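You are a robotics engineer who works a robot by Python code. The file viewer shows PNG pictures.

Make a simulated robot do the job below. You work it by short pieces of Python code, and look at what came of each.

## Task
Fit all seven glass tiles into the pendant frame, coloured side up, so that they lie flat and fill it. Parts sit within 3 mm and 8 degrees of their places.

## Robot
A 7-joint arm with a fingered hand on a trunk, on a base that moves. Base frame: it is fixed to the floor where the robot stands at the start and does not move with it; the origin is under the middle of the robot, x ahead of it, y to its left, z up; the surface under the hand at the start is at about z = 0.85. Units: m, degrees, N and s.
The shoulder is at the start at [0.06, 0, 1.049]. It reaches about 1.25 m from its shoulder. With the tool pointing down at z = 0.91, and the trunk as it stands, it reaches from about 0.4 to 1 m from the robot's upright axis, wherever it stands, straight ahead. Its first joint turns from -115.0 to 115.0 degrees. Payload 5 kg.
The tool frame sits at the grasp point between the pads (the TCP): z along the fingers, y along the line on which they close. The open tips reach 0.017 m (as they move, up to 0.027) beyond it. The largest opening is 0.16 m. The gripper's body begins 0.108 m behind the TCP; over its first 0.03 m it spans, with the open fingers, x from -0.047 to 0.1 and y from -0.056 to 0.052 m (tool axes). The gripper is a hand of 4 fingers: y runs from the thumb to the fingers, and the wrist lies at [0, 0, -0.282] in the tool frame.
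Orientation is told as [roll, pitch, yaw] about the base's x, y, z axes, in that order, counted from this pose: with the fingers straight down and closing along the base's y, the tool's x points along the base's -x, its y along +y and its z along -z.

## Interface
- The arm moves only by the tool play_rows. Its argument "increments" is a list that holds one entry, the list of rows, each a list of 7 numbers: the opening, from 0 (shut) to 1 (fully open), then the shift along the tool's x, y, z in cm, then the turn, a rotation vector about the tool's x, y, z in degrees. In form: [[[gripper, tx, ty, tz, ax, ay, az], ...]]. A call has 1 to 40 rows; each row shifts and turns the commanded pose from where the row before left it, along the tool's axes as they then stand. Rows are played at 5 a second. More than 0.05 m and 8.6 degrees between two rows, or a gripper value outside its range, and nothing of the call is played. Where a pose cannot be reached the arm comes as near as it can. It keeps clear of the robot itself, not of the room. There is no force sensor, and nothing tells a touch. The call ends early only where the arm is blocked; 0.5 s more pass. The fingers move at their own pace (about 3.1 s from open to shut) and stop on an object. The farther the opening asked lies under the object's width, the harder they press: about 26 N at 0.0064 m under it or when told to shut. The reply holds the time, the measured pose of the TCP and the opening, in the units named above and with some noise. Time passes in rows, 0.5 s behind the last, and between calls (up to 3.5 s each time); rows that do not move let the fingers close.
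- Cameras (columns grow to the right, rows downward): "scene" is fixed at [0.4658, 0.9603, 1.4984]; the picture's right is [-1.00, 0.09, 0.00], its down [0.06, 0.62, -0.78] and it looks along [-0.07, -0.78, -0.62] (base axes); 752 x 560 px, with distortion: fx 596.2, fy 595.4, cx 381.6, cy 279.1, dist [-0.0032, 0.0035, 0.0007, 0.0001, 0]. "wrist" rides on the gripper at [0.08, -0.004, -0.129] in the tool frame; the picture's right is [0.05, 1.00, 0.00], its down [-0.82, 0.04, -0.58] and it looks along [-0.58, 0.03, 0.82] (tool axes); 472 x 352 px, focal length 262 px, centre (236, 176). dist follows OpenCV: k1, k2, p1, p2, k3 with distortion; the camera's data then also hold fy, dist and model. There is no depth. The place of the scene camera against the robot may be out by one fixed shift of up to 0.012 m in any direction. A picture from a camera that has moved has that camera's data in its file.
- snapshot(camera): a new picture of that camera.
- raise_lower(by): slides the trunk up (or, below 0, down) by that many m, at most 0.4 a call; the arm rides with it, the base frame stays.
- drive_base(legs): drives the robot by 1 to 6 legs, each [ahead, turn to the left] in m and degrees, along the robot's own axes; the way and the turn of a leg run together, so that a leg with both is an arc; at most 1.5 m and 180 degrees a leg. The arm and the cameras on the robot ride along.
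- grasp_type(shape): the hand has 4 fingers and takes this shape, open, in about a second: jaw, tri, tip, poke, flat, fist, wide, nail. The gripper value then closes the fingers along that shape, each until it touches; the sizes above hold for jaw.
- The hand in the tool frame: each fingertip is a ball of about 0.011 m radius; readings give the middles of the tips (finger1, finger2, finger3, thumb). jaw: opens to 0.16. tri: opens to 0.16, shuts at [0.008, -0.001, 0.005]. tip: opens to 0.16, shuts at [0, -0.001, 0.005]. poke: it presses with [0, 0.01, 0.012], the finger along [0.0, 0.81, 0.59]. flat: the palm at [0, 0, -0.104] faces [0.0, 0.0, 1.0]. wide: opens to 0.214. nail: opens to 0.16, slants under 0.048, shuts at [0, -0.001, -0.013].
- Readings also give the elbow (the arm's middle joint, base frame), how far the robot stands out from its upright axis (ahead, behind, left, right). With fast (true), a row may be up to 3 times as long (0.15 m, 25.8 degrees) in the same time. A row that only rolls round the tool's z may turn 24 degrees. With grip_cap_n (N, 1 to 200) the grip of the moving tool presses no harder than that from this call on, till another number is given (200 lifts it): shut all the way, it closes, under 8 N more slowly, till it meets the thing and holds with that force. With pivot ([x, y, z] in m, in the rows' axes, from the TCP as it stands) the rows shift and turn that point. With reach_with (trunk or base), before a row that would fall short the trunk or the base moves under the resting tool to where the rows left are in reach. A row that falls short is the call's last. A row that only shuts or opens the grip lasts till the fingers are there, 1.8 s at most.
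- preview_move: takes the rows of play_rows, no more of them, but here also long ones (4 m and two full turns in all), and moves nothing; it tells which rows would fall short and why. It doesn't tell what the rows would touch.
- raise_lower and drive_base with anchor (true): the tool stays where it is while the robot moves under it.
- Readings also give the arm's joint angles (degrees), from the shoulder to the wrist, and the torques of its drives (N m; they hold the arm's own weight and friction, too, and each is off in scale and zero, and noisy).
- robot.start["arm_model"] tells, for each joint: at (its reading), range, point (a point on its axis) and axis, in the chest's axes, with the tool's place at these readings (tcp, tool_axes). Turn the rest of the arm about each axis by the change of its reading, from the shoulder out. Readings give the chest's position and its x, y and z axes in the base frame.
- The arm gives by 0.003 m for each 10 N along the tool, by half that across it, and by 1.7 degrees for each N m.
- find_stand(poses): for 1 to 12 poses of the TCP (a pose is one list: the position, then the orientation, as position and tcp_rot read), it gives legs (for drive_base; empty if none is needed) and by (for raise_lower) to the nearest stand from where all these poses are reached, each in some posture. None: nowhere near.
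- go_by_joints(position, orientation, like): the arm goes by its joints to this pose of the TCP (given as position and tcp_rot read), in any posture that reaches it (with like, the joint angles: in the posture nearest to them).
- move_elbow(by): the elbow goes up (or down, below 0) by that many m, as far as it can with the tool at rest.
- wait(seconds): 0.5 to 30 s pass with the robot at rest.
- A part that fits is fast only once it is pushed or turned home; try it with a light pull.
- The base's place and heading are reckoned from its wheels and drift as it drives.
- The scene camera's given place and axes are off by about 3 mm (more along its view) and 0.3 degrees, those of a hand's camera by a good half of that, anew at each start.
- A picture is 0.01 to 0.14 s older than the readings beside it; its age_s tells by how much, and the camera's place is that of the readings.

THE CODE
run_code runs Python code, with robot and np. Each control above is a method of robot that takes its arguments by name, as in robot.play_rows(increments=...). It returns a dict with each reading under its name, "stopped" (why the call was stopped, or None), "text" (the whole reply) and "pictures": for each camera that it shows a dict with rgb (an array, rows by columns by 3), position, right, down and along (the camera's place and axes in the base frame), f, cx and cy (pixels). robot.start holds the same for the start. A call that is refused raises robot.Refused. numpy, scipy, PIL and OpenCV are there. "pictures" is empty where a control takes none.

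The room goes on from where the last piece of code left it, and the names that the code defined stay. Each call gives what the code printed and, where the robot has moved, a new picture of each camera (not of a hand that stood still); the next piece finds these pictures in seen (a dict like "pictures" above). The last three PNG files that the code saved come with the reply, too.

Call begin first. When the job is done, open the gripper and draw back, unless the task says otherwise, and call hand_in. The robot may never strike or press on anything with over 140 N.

Request:
begin()

```text
The code runs in /workdir/runs/start0.
time_s: 0.0
position: [0.5533, 0.2827, 1.1111]
tcp_rot: [0.1, 0.0, 0.0]
width: 0.1599
shape: jaw
fingertips: [[0.0304, 0.0899, 0.0071], [-0.0002, 0.0905, 0.0074], [-0.0299, 0.0899, 0.0068], [-0.0008, -0.0926, 0.0041]]
joint angles: [1.5, 11.8, 36.3, 103.2, -7.6, 67.4, -52.9]
joint torques: [0.54, -26.77, 1.43, -13.14, 0.22, -0.2, -0.05]
elbow: [0.1982, 0.0217, 1.5317]
trunk travel left (down, up): [-0.404, 0.586]
robot x, y, heading: [0.001, 0.0007, -0.0]
stands out: [0.617, 0.31, 0.386, 0.35]
chest position: [0.0003, -0.0009, 1.0482]
chest axes: [[1.0, 0.0, -0.0001], [0.0, 1.0, -0.0001], [0.0001, 0.0001, 1.0]]
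at 0 s; pictures: scene, wrist
```

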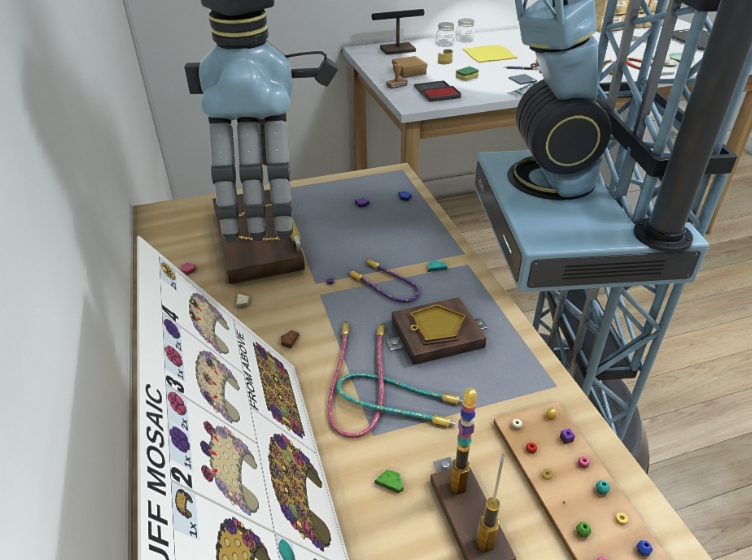

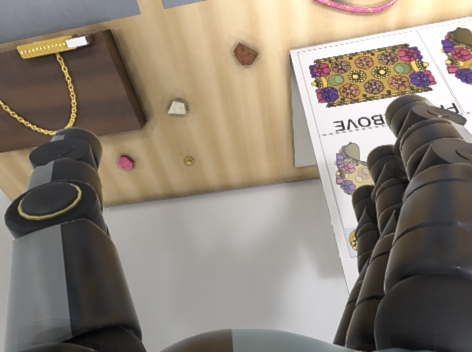

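```python
from PIL import Image
import cv2, json
s=robot.start
print(s.keys())
for k,v in s.items():
    if k!='pictures': print(k, v)
for c,p in s['pictures'].items():
    print(c,{k:v for k,v in p.items() if k!='rgb'})
im=s['pictures']['scene']['rgb']
Image.fromarray(im).resize((1504,1120),Image.LANCZOS).save('a.png')
Image.fromarray(im[260:400,340:540]).resize((1400,980),Image.LANCZOS).save('b.png')
Image.fromarray(s['pictures']['wrist']['rgb']).resize((1416,1056),Image.LANCZOS).save('c.png')
```

```text
dict_keys(['stopped', 'text', 'time_s', 'position', 'tcp_rot', 'width', 'shape', 'fingertips', 'joint angles', 'joint torques', 'elbow', 'trunk travel left (down, up)', 'robot x, y, heading', 'stands out', 'chest position', 'chest axes', 'pictures', 'arm_model'])
stopped None
text time_s: 0.0
position: [0.5533, 0.2827, 1.1111]
tcp_rot: [0.1, 0.0, 0.0]
width: 0.1599
shape: jaw
fingertips: [[0.0304, 0.0899, 0.0071], [-0.0002, 0.0905, 0.0074], [-0.0299, 0.0899, 0.0068], [-0.0008, -0.0926, 0.0041]]
joint angles: [1.5, 11.8, 36.3, 103.2, -7.6, 67.4, -52.9]
joint torques: [0.54, -26.77, 1.43, -13.14, 0.22, -0.2, -0.05]
elbow: [0.1982, 0.0217, 1.5317]
trunk travel left (down, up): [-0.404, 0.586]
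robot x, y, heading: [0.001, 0.0007, -0.0]
stands out: [0.617, 0.31, 0.386, 0.35]
chest position: [0.0003, -0.0009, 1.0482]
chest axes: [[1.0, 0.0, -0.0001], [0.0, 1.0, -0.0001], [0.0001, 0.0001, 1.0]]
time_s 0.0
position [0.5533, 0.2827, 1.1111]
tcp_rot [0.1, 0.0, 0.0]
width 0.1599
shape jaw
fingertips [[0.0304, 0.0899, 0.0071], [-0.0002, 0.0905, 0.0074], [-0.0299, 0.0899, 0.0068], [-0.0008, -0.0926, 0.0041]]
joint angles [1.5, 11.8, 36.3, 103.2, -7.6, 67.4, -52.9]
joint torques [0.54, -26.77, 1.43, -13.14, 0.22, -0.2, -0.05]
elbow [0.1982, 0.0217, 1.5317]
trunk travel left (down, up) [-0.404, 0.586]
robot x, y, heading [0.001, 0.0007, -0.0]
stands out [0.617, 0.31, 0.386, 0.35]
chest position [0.0003, -0.0009, 1.0482]
chest axes [[1.0, 0.0, -0.0001], [0.0, 1.0, -0.0001], [0.0001, 0.0001, 1.0]]
arm_model {'at': [1.54, 11.79, 36.26, 103.17, -7.57, 67.4, -52.95], 'range': [[-112.0, 112.0], [-18.0, 155.0], [-147.0, 147.0], [2.0, 147.0], [-164.0, 164.0], [-115.0, 115.0], [-172.0, 172.0]], 'point': [[0.0599, -0.0001, -0.0999], [0.0599, -0.0002, 0.0001], [0.0905, -0.001, 0.1467], [0.1967, 0.0217, 0.4816], [0.3219, 0.1091, 0.4646], [0.5529, 0.2834, 0.3445], [0.553, 0.2834, 0.2745]], 'axis': [[0.0001, 0.0001, -1.0], [0.0269, 0.9996, 0.0001], [0.2043, -0.0056, 0.9789], [-0.5571, 0.8216, 0.121], [0.7372, 0.5563, -0.3834], [-0.6026, 0.7981, -0.0007], [0.0011, 0.0, -1.0]], 'slides': [False, False, False, False, False, False, False], 'tcp': [0.5532, 0.2834, 0.0628], 'tool_axes': [[-1.0, 0.0, -0.0011], [0.0, 1.0, 0.0], [0.0011, 0.0, -1.0]]}
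scene {'position': array([0.4658, 0.9603, 1.4984]), 'right': array([-0.996 ,  0.0895,  0.    ]), 'down': array([ 0.0556,  0.6189, -0.7835]), 'along': array([-0.0701, -0.7804, -0.6214]), 'f': 596.2, 'cx': 381.6, 'cy': 279.1, 'fy': 595.4, 'dist': array([-0.0032,  0.0035,  0.0007,  0.0001,  0.    ]), 'model': 'radial', 'age_s': 0.052}
wrist {'position': array([0.4731, 0.2811, 1.2386]), 'right': array([-5.100e-02,  9.987e-01,  4.000e-04]), 'down': array([0.8135, 0.0413, 0.5801]), 'along': array([ 0.5793,  0.0299, -0.8145]), 'f': 262.4, 'cx': 236.0, 'cy': 176.0, 'age_s': 0.049}
at 0 s; pictures: a.png, b.png, c.png
```

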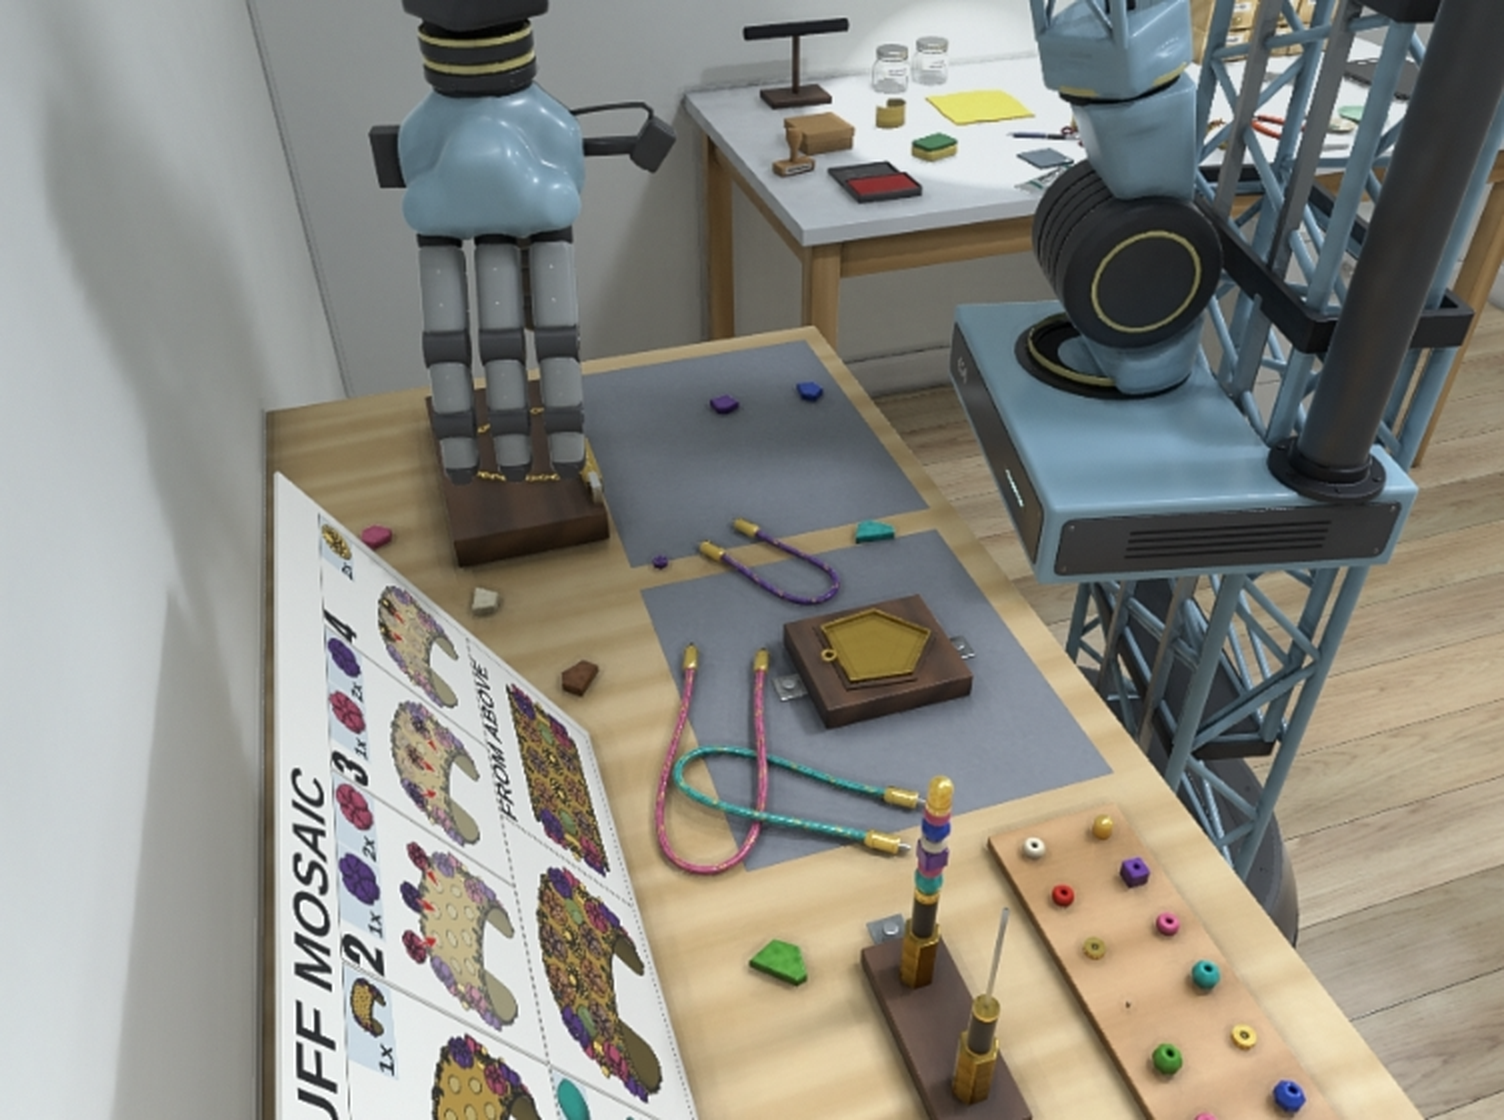

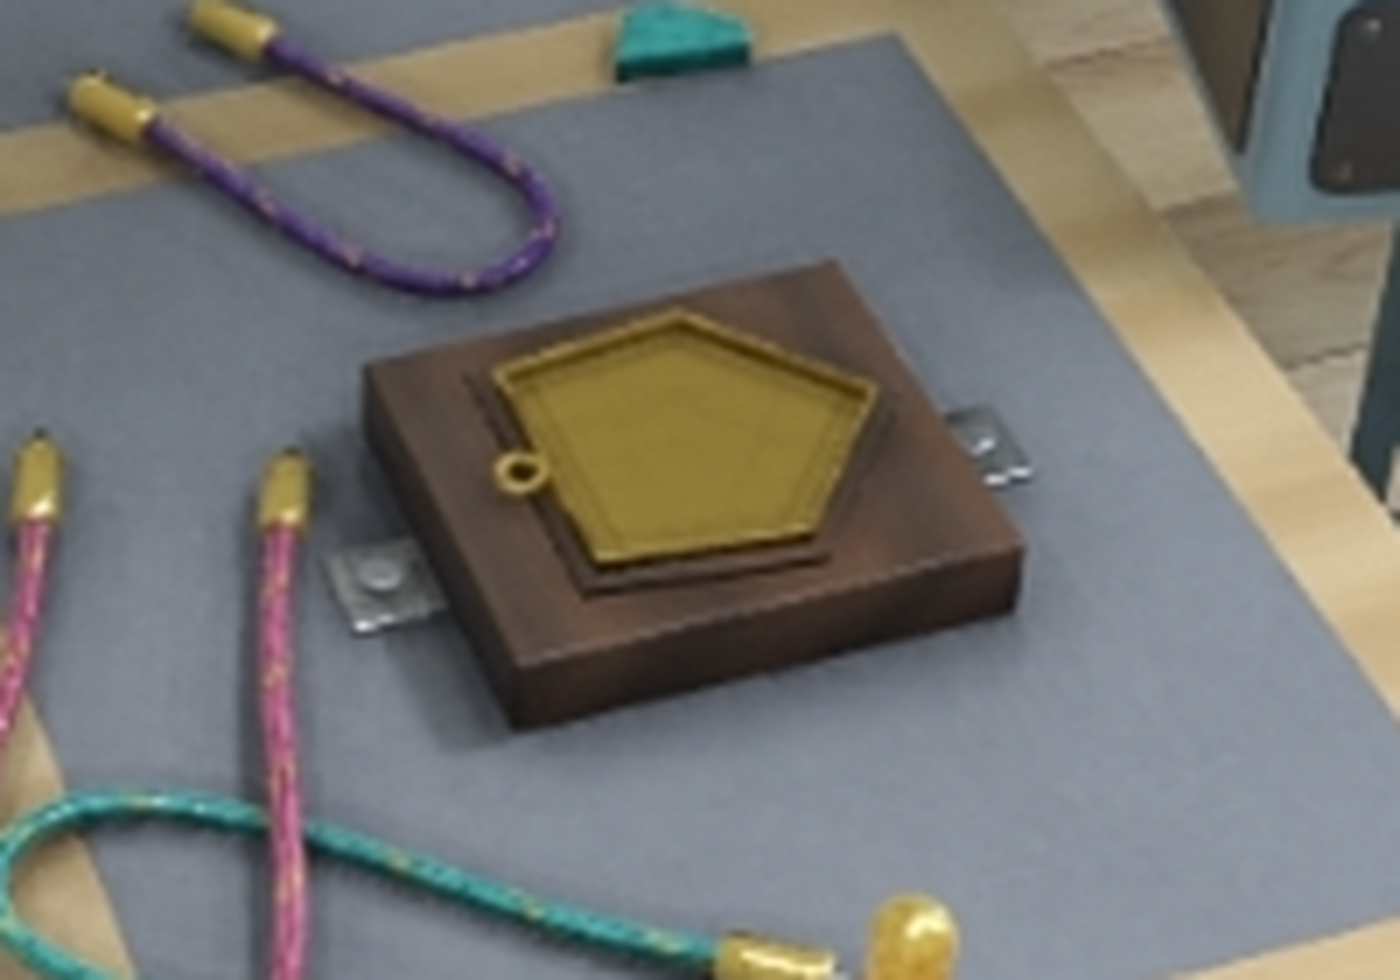

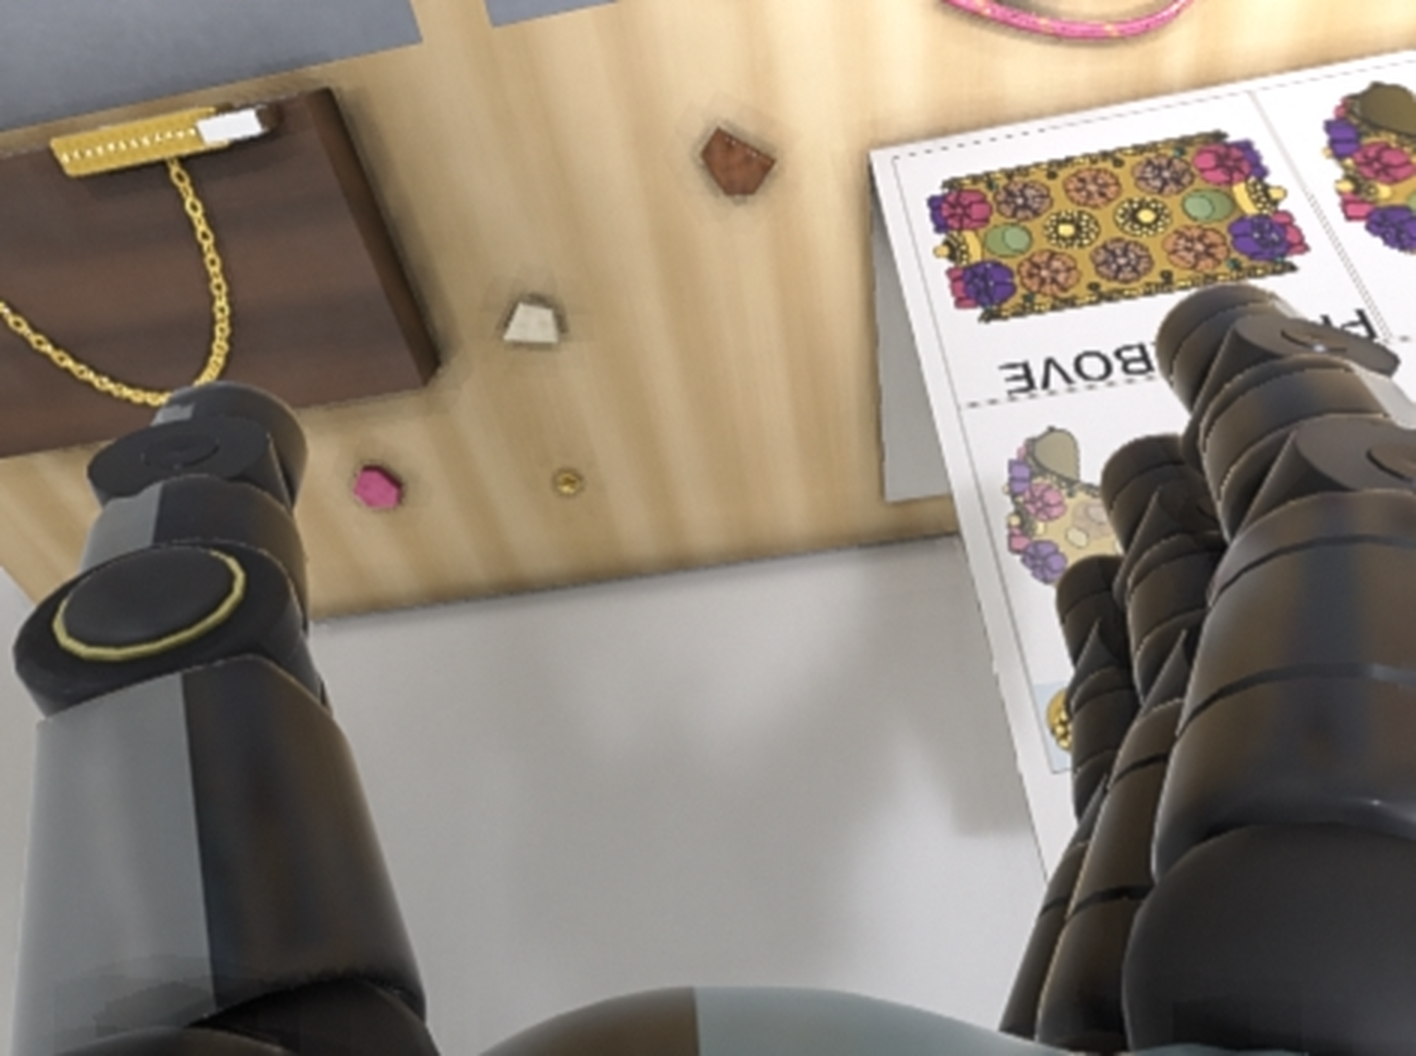

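```python
from scipy.spatial.transform import Rotation as Rot
def ray(p,u,v):
    fx=p['f']; fy=p.get('fy',fx)
    x=(u-p['cx'])/fx; y=(v-p['cy'])/fy
    if 'dist' in p and p['dist'] is not None:
        K=np.array([[fx,0,p['cx']],[0,fy,p['cy']],[0,0,1]])
        x,y=cv2.undistortPoints(np.array([[[u,v]]],float),K,np.array(p['dist'],float))[0,0]
    d=np.array(p['along'])+x*np.array(p['right'])+y*np.array(p['down'])
    return d/np.linalg.norm(d)
def onz(p,u,v,z):
    d=ray(p,u,v); o=np.array(p['position'])
    return o+d*(z-o[2])/d[2]
def proj(p,P):
    P=np.atleast_2d(P)-np.array(p['position'])
    x=P@np.array(p['right']); y=P@np.array(p['down']); z=P@np.array(p['along'])
    x=x/z;y=y/z
    if 'dist' in p:
        k1,k2,p1,p2,k3=p['dist']; r2=x*x+y*y; g=1+k1*r2+k2*r2**2+k3*r2**3
        x,y=x*g+2*p1*x*y+p2*(r2+2*x*x), y*g+p1*(r2+2*y*y)+2*p2*x*y
    return np.stack([p['cx']+p['f']*x,p['cy']+p.get('fy',p['f'])*y],1)
def tri(obs):
    A=np.zeros((3,3));b=np.zeros(3)
    for p,u,v in obs:
        d=ray(p,u,v);M=np.eye(3)-np.outer(d,d);A+=M;b+=M@np.array(p['position'])
    return np.linalg.solve(A,b)
sc=s['pictures']['scene'];w0=s['pictures']['wrist']
for n,(u,v) in dict(purple=(362,202),blue=(404.5,195),teal=(437,265),pink=(188,267),white=(242,300),brown=(290,338),green=(389,480)).items():
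    print(n,onz(sc,u,v,0.857).round(4))
print('frame',onz(sc,437,322,0.88))
print(tri([(sc,290,338),(w0,246,54)]),tri([(sc,242,299),(w0,177,108)]),tri([(sc,188,267),(w0,126,162)]))
for n,(u,v) in dict(t1=(133,205),t2=(406,163),t3=(700,557),card0=(138,236),card1=(295,365),card2=(348,559),post=(458,492),post2=(487,550)).items():
    print(n,onz(sc,u,v,0.85).round(4))
```

```text
purple [ 0.4108 -0.105   0.857 ]
blue [ 0.3198 -0.1254  0.857 ]
teal [0.2913 0.1232 0.857 ]
pink [0.7331 0.0893 0.857 ]
white [0.629  0.1896 0.857 ]
brown [0.547  0.2876 0.857 ]
green [0.4197 0.5471 0.857 ]
frame [0.32107466 0.29659551 0.88      ]
[0.54366034 0.29775747 0.86615651] [0.62311929 0.20130018 0.86710652] [0.72444214 0.1063882  0.86586524]
t1 [ 0.885  -0.1477  0.85  ]
t2 [ 0.2974 -0.2817  0.85  ]
t3 [0.0873 0.6686 0.85  ]
card0 [ 0.8484 -0.0296  0.85  ]
card1 [0.5387 0.3386 0.85  ]
card2 [0.4738 0.6362 0.85  ]
post [0.3379 0.5663 0.85  ]
post2 [0.3193 0.6399 0.85  ]
at 0 s; pictures: none, as the robot has not moved
```

```python
R0=np.diag([-1.,1,-1])
def Rof(rpy): return Rot.from_euler('xyz',rpy,degrees=True).as_matrix()@R0
def rpyof(R): return Rot.from_matrix(R@R0.T).as_euler('xyz',degrees=True)
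ST={'r':s,'g':1.0}
def upd(r):
    if 'position' in r: ST['r']=r
    if r.get('stopped'): print('STOPPED:',r['stopped'])
    return r
def cur(): r=ST['r']; return np.array(r['position']),Rof(r['tcp_rot'])
def mkrows(p0,Ra,p1,Rb,g,step=0.03,astep=7.0,nmin=1):
    rv=Rot.from_matrix(Ra.T@Rb).as_rotvec()
    n=int(max(nmin,np.ceil(np.linalg.norm(p1-p0)/step),np.ceil(np.degrees(np.linalg.norm(rv))/astep)))
    rows=[];R=Ra.copy()
    for i in range(n):
        d=R.T@((p1-p0)/n)
        rows.append([float(g),*map(float,d*100),*map(float,np.degrees(rv/n))])
        R=R@Rot.from_rotvec(rv/n).as_matrix()
    return rows
def prev(p1,rpy):
    p0,Ra=cur()
    r=robot.preview_move(increments=[mkrows(p0,Ra,np.array(p1),Rof(rpy),ST['g'],step=0.045,astep=8)])
    return r['text']
for P in [(0.32,0.29,0.89),(0.29,0.12,0.86),(0.32,-0.125,0.86),(0.41,-0.1,0.86),(0.73,0.1,0.86),(0.42,0.55,0.86)]:
    print(P,prev(P,[0,0,0]))
print(robot.find_stand(poses=[[0.32,0.29,0.89,0,0,0],[0.29,0.12,0.86,0,0,0],[0.32,-0.125,0.86,0,0,0],[0.73,0.1,0.86,0,0,0],[0.42,0.55,0.86,0,0,0],[0.29,0.12,1.05,0,0,0],[0.29,0.12,0.86,0,0,90],[0.29,0.12,0.86,0,0,-90]])['text'])
```

```text
(0.32, 0.29, 0.89) every row is in reach
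fingertips at the last pose, as now bent (base frame): [[0.29, 0.381, 0.883], [0.32, 0.381, 0.883], [0.35, 0.381, 0.883], [0.32, 0.199, 0.886]]
(0.29, 0.12, 0.86) would fall short: row 8, 9 (row 8: joint 4 at its end (1 is at the shoulder); short by 0.043 m and 0.0 degrees; the last pose is in reach with the trunk moved by -0.2 m; with reach_with the robot looks for a place from which the rows are in reach)
fingertips at the last pose, as now bent (base frame): [[0.26, 0.21, 0.853], [0.29, 0.21, 0.853], [0.32, 0.21, 0.853], [0.29, 0.028, 0.856]]
(0.32, -0.125, 0.86) would fall short: row 9, 10, 11, 12 (row 9: joint 4 at its end (1 is at the shoulder); short by 0.008 m and 0.0 degrees; the last pose is in reach with the trunk moved by -0.2 m; with reach_with the robot looks for a place from which the rows are in reach)
fingertips at the last pose, as now bent (base frame): [[0.291, -0.035, 0.853], [0.321, -0.035, 0.854], [0.351, -0.035, 0.854], [0.321, -0.217, 0.857]]
(0.41, -0.1, 0.86) every row is in reach
fingertips at the last pose, as now bent (base frame): [[0.381, -0.01, 0.854], [0.411, -0.01, 0.854], [0.441, -0.01, 0.854], [0.411, -0.192, 0.857]]
(0.73, 0.1, 0.86) every row is in reach
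fingertips at the last pose, as now bent (base frame): [[0.7, 0.19, 0.853], [0.73, 0.19, 0.853], [0.76, 0.19, 0.853], [0.73, 0.008, 0.857]]
(0.42, 0.55, 0.86) every row is in reach
fingertips at the last pose, as now bent (base frame): [[0.39, 0.641, 0.853], [0.42, 0.641, 0.853], [0.45, 0.641, 0.853], [0.42, 0.459, 0.856]]
legs: [[-0.075, 0.0]]
by: -0.1
at 0 s; pictures: scene, wrist
```

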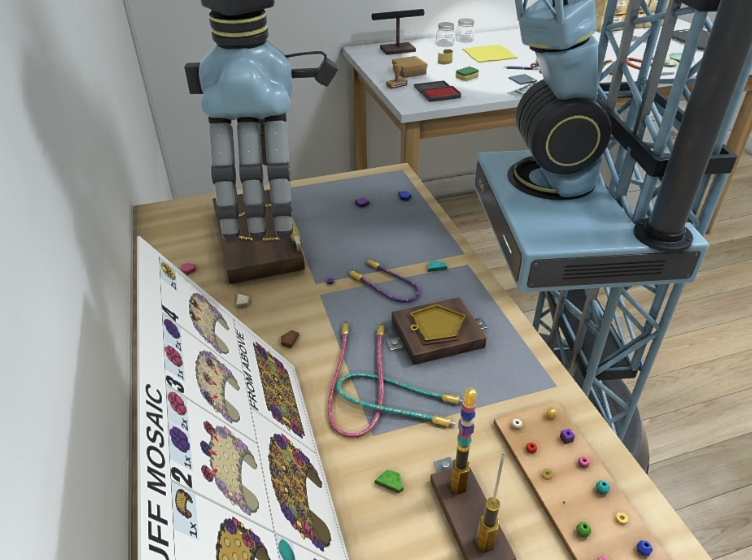

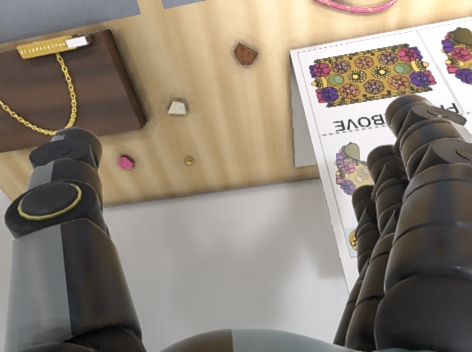

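```python
im=seen['scene']['rgb'].copy()
for x in np.arange(-0.7,0.31,0.1):
    for y in (-0.35,0,0.35):
        u,v=proj(sc,[x,y,0])[0]
        cv2.circle(im,(int(u),int(v)),2,(255,0,0) if x<-0.31 else (0,255,0),-1)
        if y==0: print(round(x,2),int(u),int(v))
Image.fromarray(im).resize((1504,1120),Image.LANCZOS).save('a.png')
```

```text
-0.7 745 453
-0.6 712 455
-0.5 680 458
-0.4 647 460
-0.3 614 463
-0.2 580 466
-0.1 547 468
-0.0 513 471
0.1 478 474
0.2 444 477
0.3 409 479
at 0 s; pictures: a.png
```

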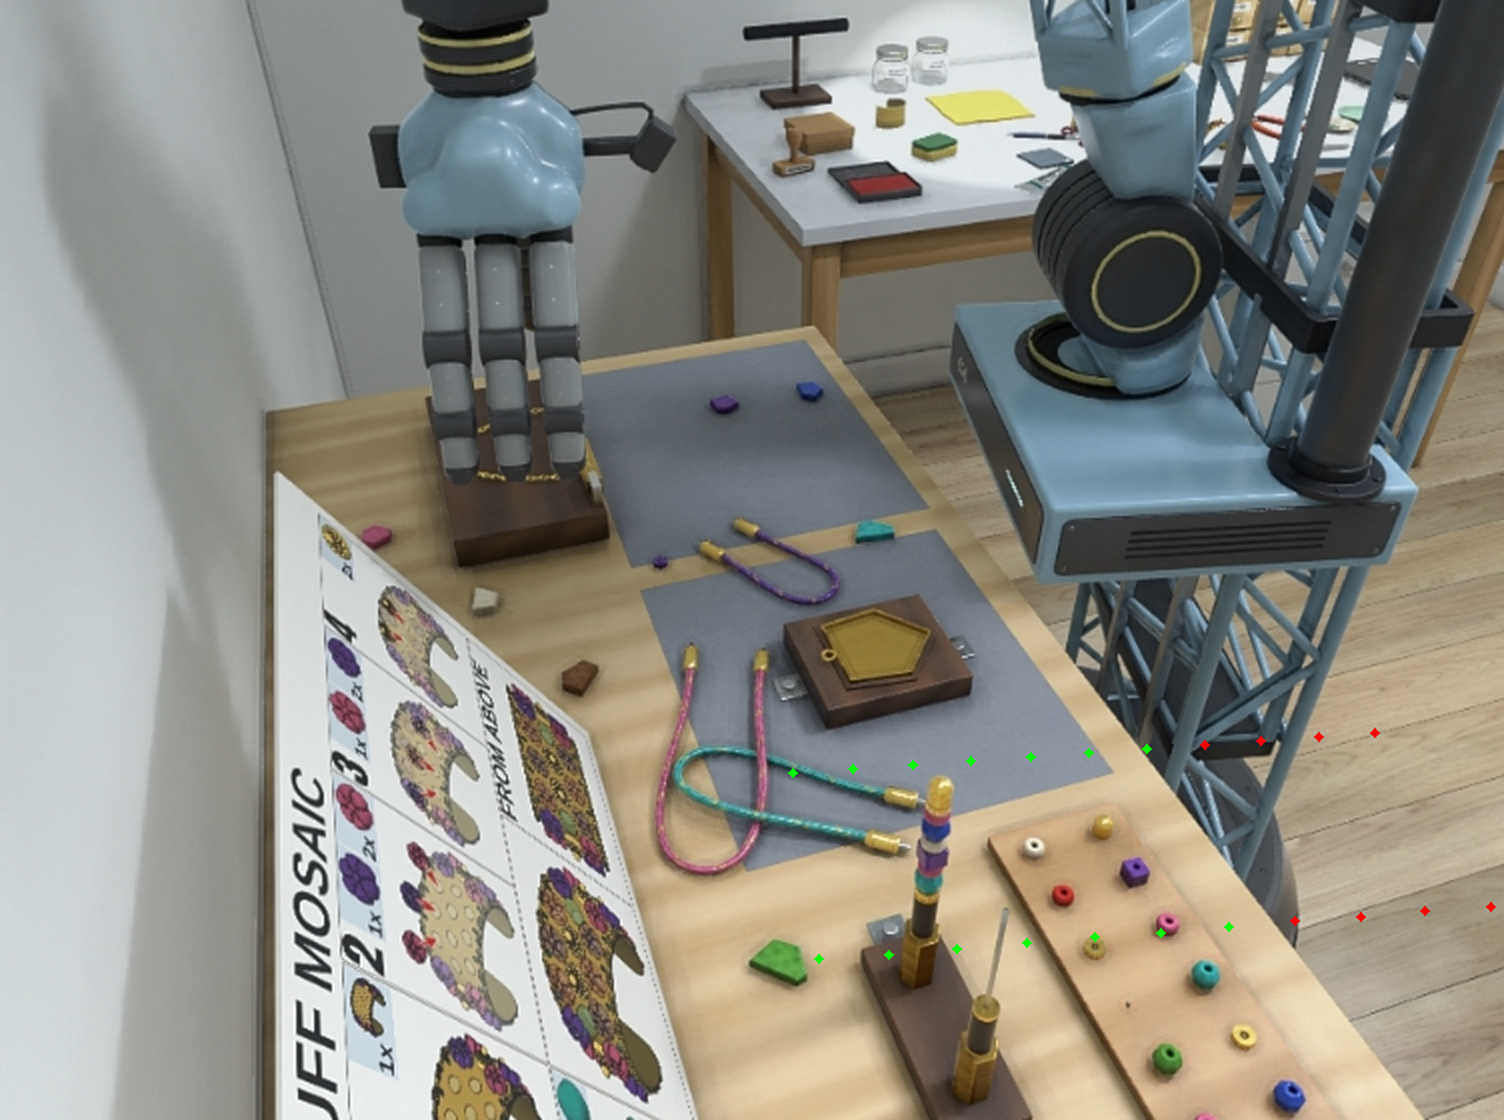

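```python
r=upd(robot.drive_base(legs=[[-0.16,0]]));print(r['text'])
r=upd(robot.grasp_type(shape='nail'));print(r['text'])
```

```text
time_s: 1.6
position: [0.3878, 0.2833, 1.1104]
tcp_rot: [0.1, 0.0, -0.1]
width: 0.1599
shape: jaw
fingertips: [[0.0304, 0.0899, 0.0071], [-0.0002, 0.0905, 0.0074], [-0.0299, 0.0899, 0.0068], [-0.0008, -0.0926, 0.0041]]
joint angles: [1.5, 11.8, 36.3, 103.2, -7.6, 67.4, -52.9]
joint torques: [0.63, -27.23, 1.18, -12.79, 0.24, -0.26, 0.17]
elbow: [0.0304, 0.0217, 1.5291]
trunk travel left (down, up): [-0.404, 0.586]
robot x, y, heading: [-0.1644, 0.0003, 0.0]
stands out: [0.616, 0.31, 0.386, 0.35]
chest position: [-0.1658, 0.001, 1.0484]
chest axes: [[1.0, -0.0021, 0.0001], [0.0021, 1.0, -0.0001], [-0.0001, 0.0001, 1.0]]
time_s: 2.5
position: [0.3881, 0.2846, 1.1118]
tcp_rot: [0.1, 0.0, -0.1]
width: 0.1599
shape: nail
fingertips: [[0.0307, 0.123, -0.0132], [-0.0002, 0.0905, 0.0074], [-0.0305, 0.1236, -0.0135], [-0.0004, -0.0931, 0.0038]]
joint angles: [1.5, 11.8, 36.3, 103.2, -7.6, 67.4, -53.0]
joint torques: [0.73, -27.05, 1.42, -13.48, 0.21, -0.24, 0.09]
elbow: [0.0324, 0.0212, 1.5311]
trunk travel left (down, up): [-0.404, 0.586]
robot x, y, heading: [-0.1639, 0.0003, 0.0]
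stands out: [0.617, 0.31, 0.421, 0.35]
chest position: [-0.165, 0.0019, 1.0497]
chest axes: [[1.0, -0.0021, -0.0001], [0.0021, 1.0, -0.0002], [0.0001, 0.0002, 1.0]]
at 3 s; pictures: scene, wrist
```

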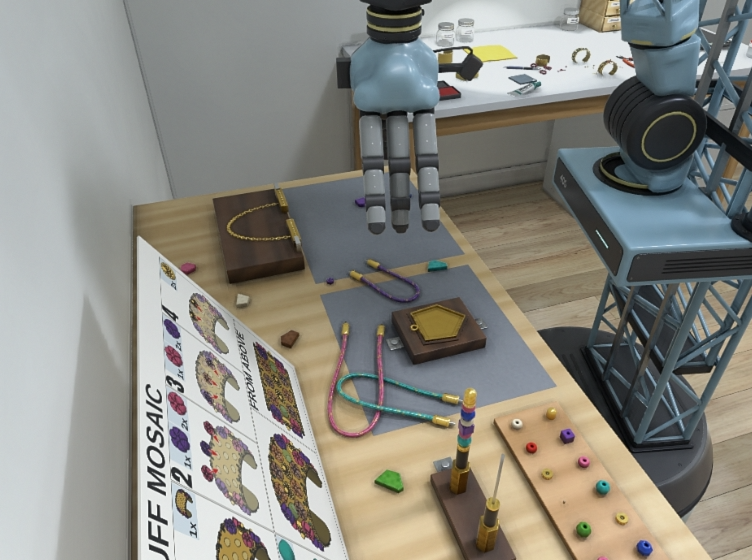

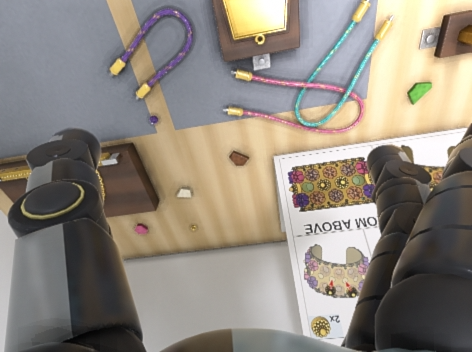

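```python
def play(rows,**k):
    r=upd(robot.play_rows(increments=[rows],**k)); ST['g']=rows[-1][0]; return r
P=[]
for g in (0.5,0.35,0.3,0.27,0.24,0.2,0.17,0.14,0.1,0.05,0.0,0.2):
    r=play([[g,0,0,0,0,0,0]]*3)
    P.append(r['position']+r['tcp_rot'])
    print(g,r['width'],r['fingertips'][1],r['fingertips'][3],r['fingertips'][0],r['position'],r['time_s'])
P=np.array(P);print(P.mean(0),P.std(0))
r=robot.snapshot(camera='wrist');print(r.keys(),r['text'])
Image.fromarray(r['pictures']['wrist']['rgb']).resize((1416,1056),Image.LANCZOS).save('c.png')
r=robot.snapshot(camera='scene')
Image.fromarray(r['pictures']['scene']['rgb'][80:280,300:500]).resize((1000,1000),Image.LANCZOS).save('b.png')
```

```text
0.5 0.0802 [-0.0004, 0.0495, 0.0059] [0.0003, -0.052, 0.004] [0.0296, 0.1253, -0.015] [0.3881, 0.2846, 1.1118] 5.2
0.35 0.0554 [0.0005, 0.0378, -0.005] [0.0001, -0.0397, -0.0067] [0.0296, 0.1253, -0.015] [0.3881, 0.2846, 1.1118] 6.8
0.3 0.0483 [-0.0003, 0.0352, -0.0123] [-0.0003, -0.0367, -0.0135] [0.0304, 0.1236, -0.014] [0.3881, 0.2846, 1.1118] 8.4
0.27 0.0414 [-0.0002, 0.0315, -0.0115] [0.0002, -0.0345, -0.0138] [0.03, 0.1249, -0.0151] [0.3881, 0.2846, 1.1118] 9.7
0.24 0.0384 [-0.0002, 0.0299, -0.0125] [-0.0003, -0.032, -0.014] [0.0301, 0.1228, -0.0149] [0.3881, 0.2846, 1.1118] 10.6
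0.2 0.0323 [0.0003, 0.0271, -0.011] [-0.0001, -0.0292, -0.0142] [0.0312, 0.1227, -0.013] [0.3881, 0.2846, 1.1118] 11.9
0.17 0.0268 [0.0, 0.0251, -0.0123] [-0.0005, -0.0258, -0.0137] [0.0312, 0.1227, -0.013] [0.3881, 0.2846, 1.1118] 13.2
0.14 0.0209 [-0.0004, 0.021, -0.0118] [0.0, -0.023, -0.014] [0.0299, 0.122, -0.0114] [0.3881, 0.2846, 1.1118] 14.5
0.1 0.0159 [-0.0004, 0.018, -0.0118] [0.0005, -0.0208, -0.0146] [0.0299, 0.122, -0.0114] [0.3881, 0.2846, 1.1118] 15.8
0.05 0.0076 [0.0003, 0.0137, -0.0115] [-0.0007, -0.0156, -0.0136] [0.0293, 0.1234, -0.0152] [0.3881, 0.2846, 1.1118] 17.2
0.0 0.0003 [0.0001, 0.0076, -0.0127] [0.0009, -0.0095, -0.015] [0.0303, 0.1118, -0.0048] [0.3881, 0.2846, 1.1118] 18.5
0.2 0.0308 [0.0006, 0.027, -0.0107] [-0.0001, -0.0282, -0.0125] [0.0299, 0.125, -0.0154] [0.3881, 0.2846, 1.1118] 20.4
[ 0.3881  0.2846  1.1118  0.1     0.     -0.1   ] [5.55111512e-17 5.55111512e-17 2.22044605e-16 1.38777878e-17
 0.00000000e+00 1.38777878e-17]
dict_keys(['stopped', 'text', 'taken', 'pictures']) taken
at 20 s; pictures: scene, wrist, c.png, b.png
```

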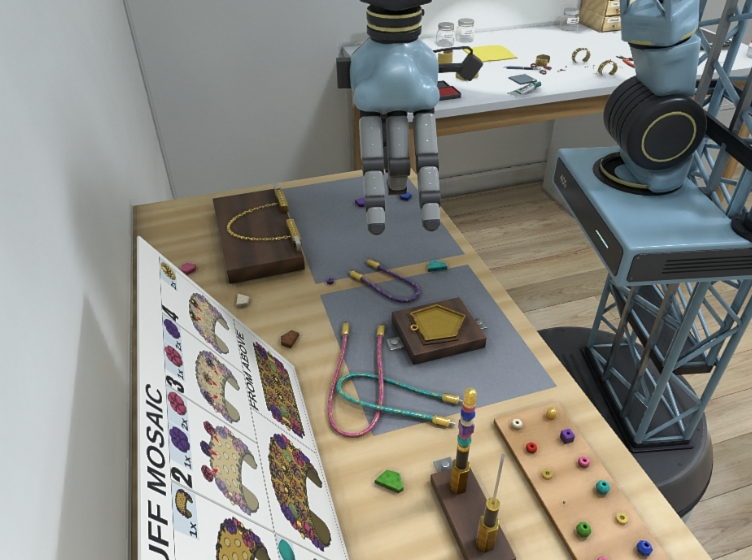

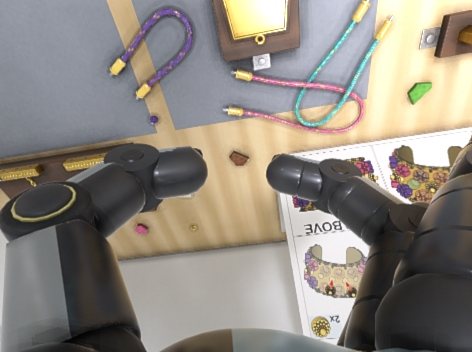

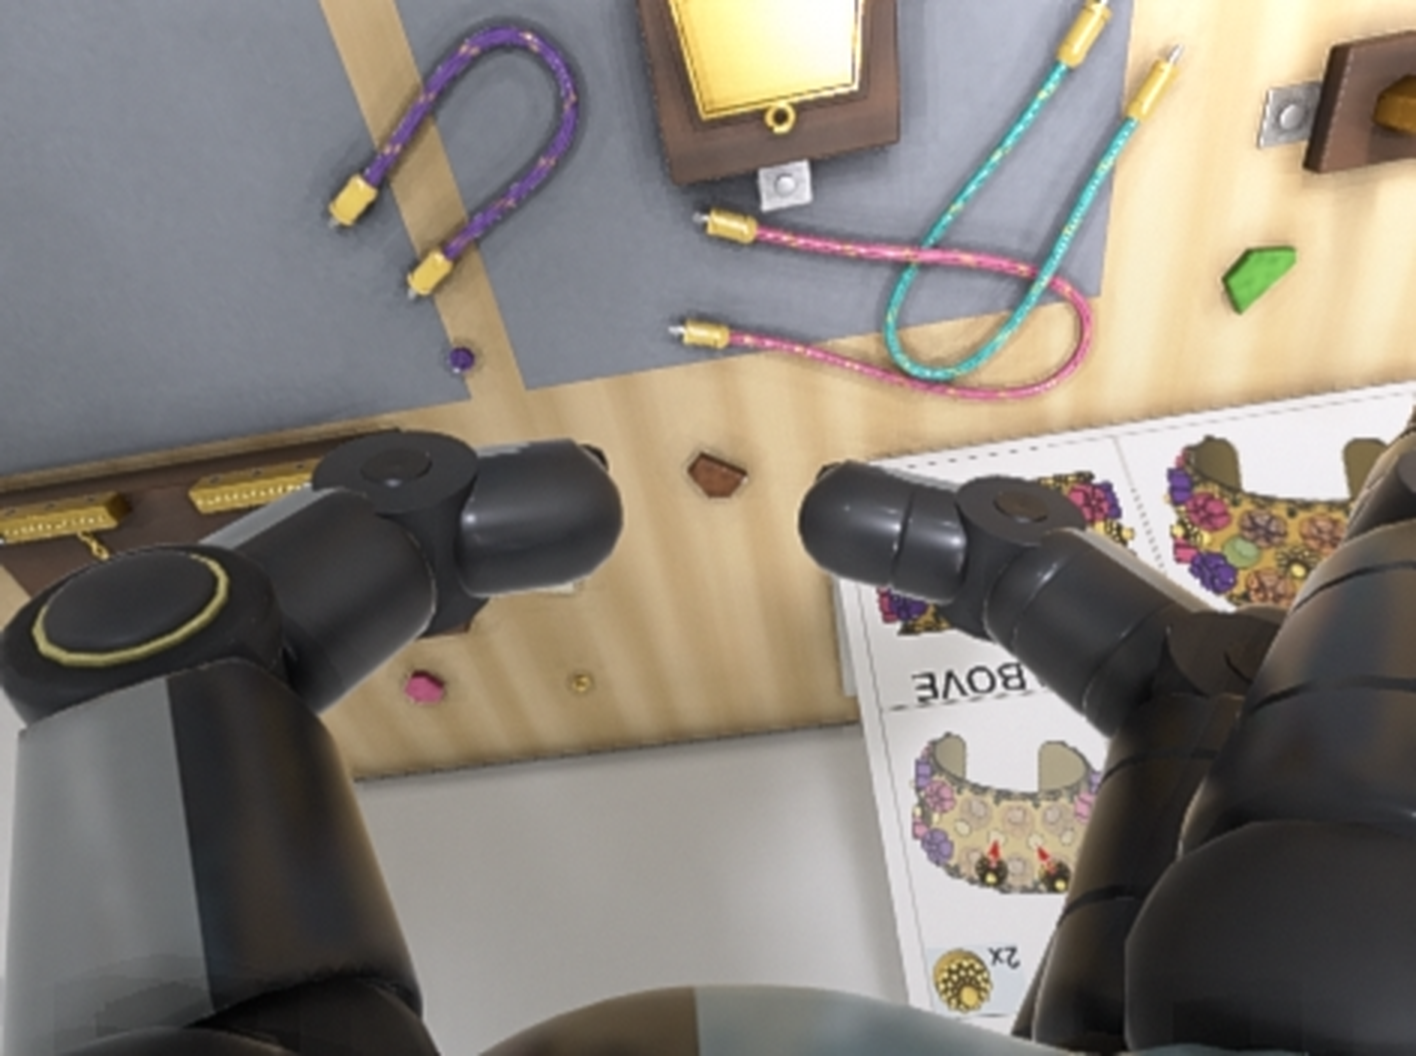

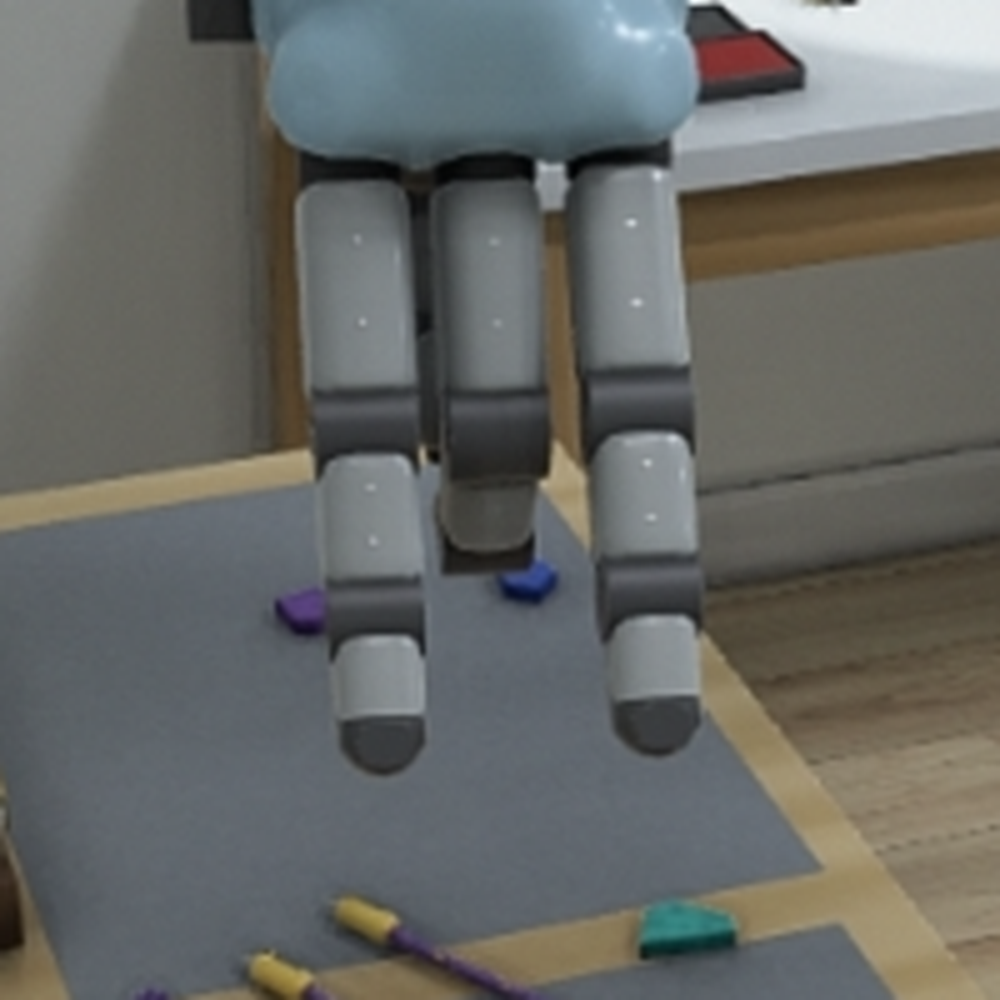

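```python
CMD={'p':np.array([0.3880,0.2840,1.1112]),'R':Rof([0.1,0,-0.1])}
LOG=[]
def go(p,rpy=None,g=None,step=0.03,astep=7.0,nmin=1,hold=0,R=None,quiet=False,**k):
    p=np.array(p,float); Rb=R if R is not None else (CMD['R'] if rpy is None else Rof(rpy))
    g=ST['g'] if g is None else g
    rows=mkrows(CMD['p'],CMD['R'],p,Rb,g,step,astep,nmin)+[[float(g),0,0,0,0,0,0]]*hold
    for i in range(0,len(rows),40):
        r=play(rows[i:i+40],**k)
        if r.get('stopped'):
            CMD['p'],CMD['R']=cur(); print(r['text']); raise RuntimeError('stopped')
    CMD['p']=p;CMD['R']=Rb
    pm,Rm=cur(); e=(pm-p)*1000; er=np.degrees(Rot.from_matrix(Rm@Rb.T).as_rotvec())
    LOG.append((p,Rb,pm,Rm,r['joint angles']))
    if not quiet: print('at',pm,r['tcp_rot'],'err mm',e.round(1),'deg',er.round(2),'w',r['width'])
    return r
PICS={}
def snap(name,cam='wrist',n=1):
    ps=[robot.snapshot(camera=cam)['pictures'][cam] for i in range(n)]
    p=dict(ps[-1]); p['rgb']=np.mean([q['rgb'].astype(np.float32) for q in ps],0)
    p['cmd']=(CMD['p'].copy(),CMD['R'].copy()); p['meas']=cur(); p['read']={k:v for k,v in ST['r'].items() if k not in('pictures','text')}
    PICS[name]=p; return p
def u8(a): return np.clip(a,0,255).astype(np.uint8)
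def show(p,fn,box=None,k=3):
    im=u8(p['rgb'])
    if box: im=im[box[1]:box[3],box[0]:box[2]]
    Image.fromarray(im).resize((im.shape[1]*k,im.shape[0]*k),Image.BICUBIC).save(fn)
go([0.33,0.29,1.05],[0,0,0],g=1.0,hold=2)
go([0.33,0.29,0.94],[0,0,0],hold=2)
p=snap('f0',n=3);show(p,'a.png')
go([0.31,0.29,0.94],[0,25,0],hold=2)
p=snap('f1',n=3);show(p,'b.png');print(p['position'],p['along'])
```

```text
at [0.3301 0.2892 1.051 ] [0.1, 0.0, -0.1] err mm [ 0.1 -0.8  1. ] deg [ 0.1 -0.  -0.1] w 0.1077
at [0.331  0.2898 0.9365] [0.0, 0.1, -0.1] err mm [ 1.  -0.2 -3.5] deg [ 0.   0.1 -0.1] w 0.1598
at [0.3106 0.2883 0.9396] [-0.4, 24.8, 0.0] err mm [ 0.6 -1.7 -0.4] deg [-0.36 -0.2   0.17] w 0.1598
[0.2902 0.2869 1.09  ] [ 0.1808  0.0256 -0.9832]
at 25 s; pictures: scene, wrist, a.png, b.png
```

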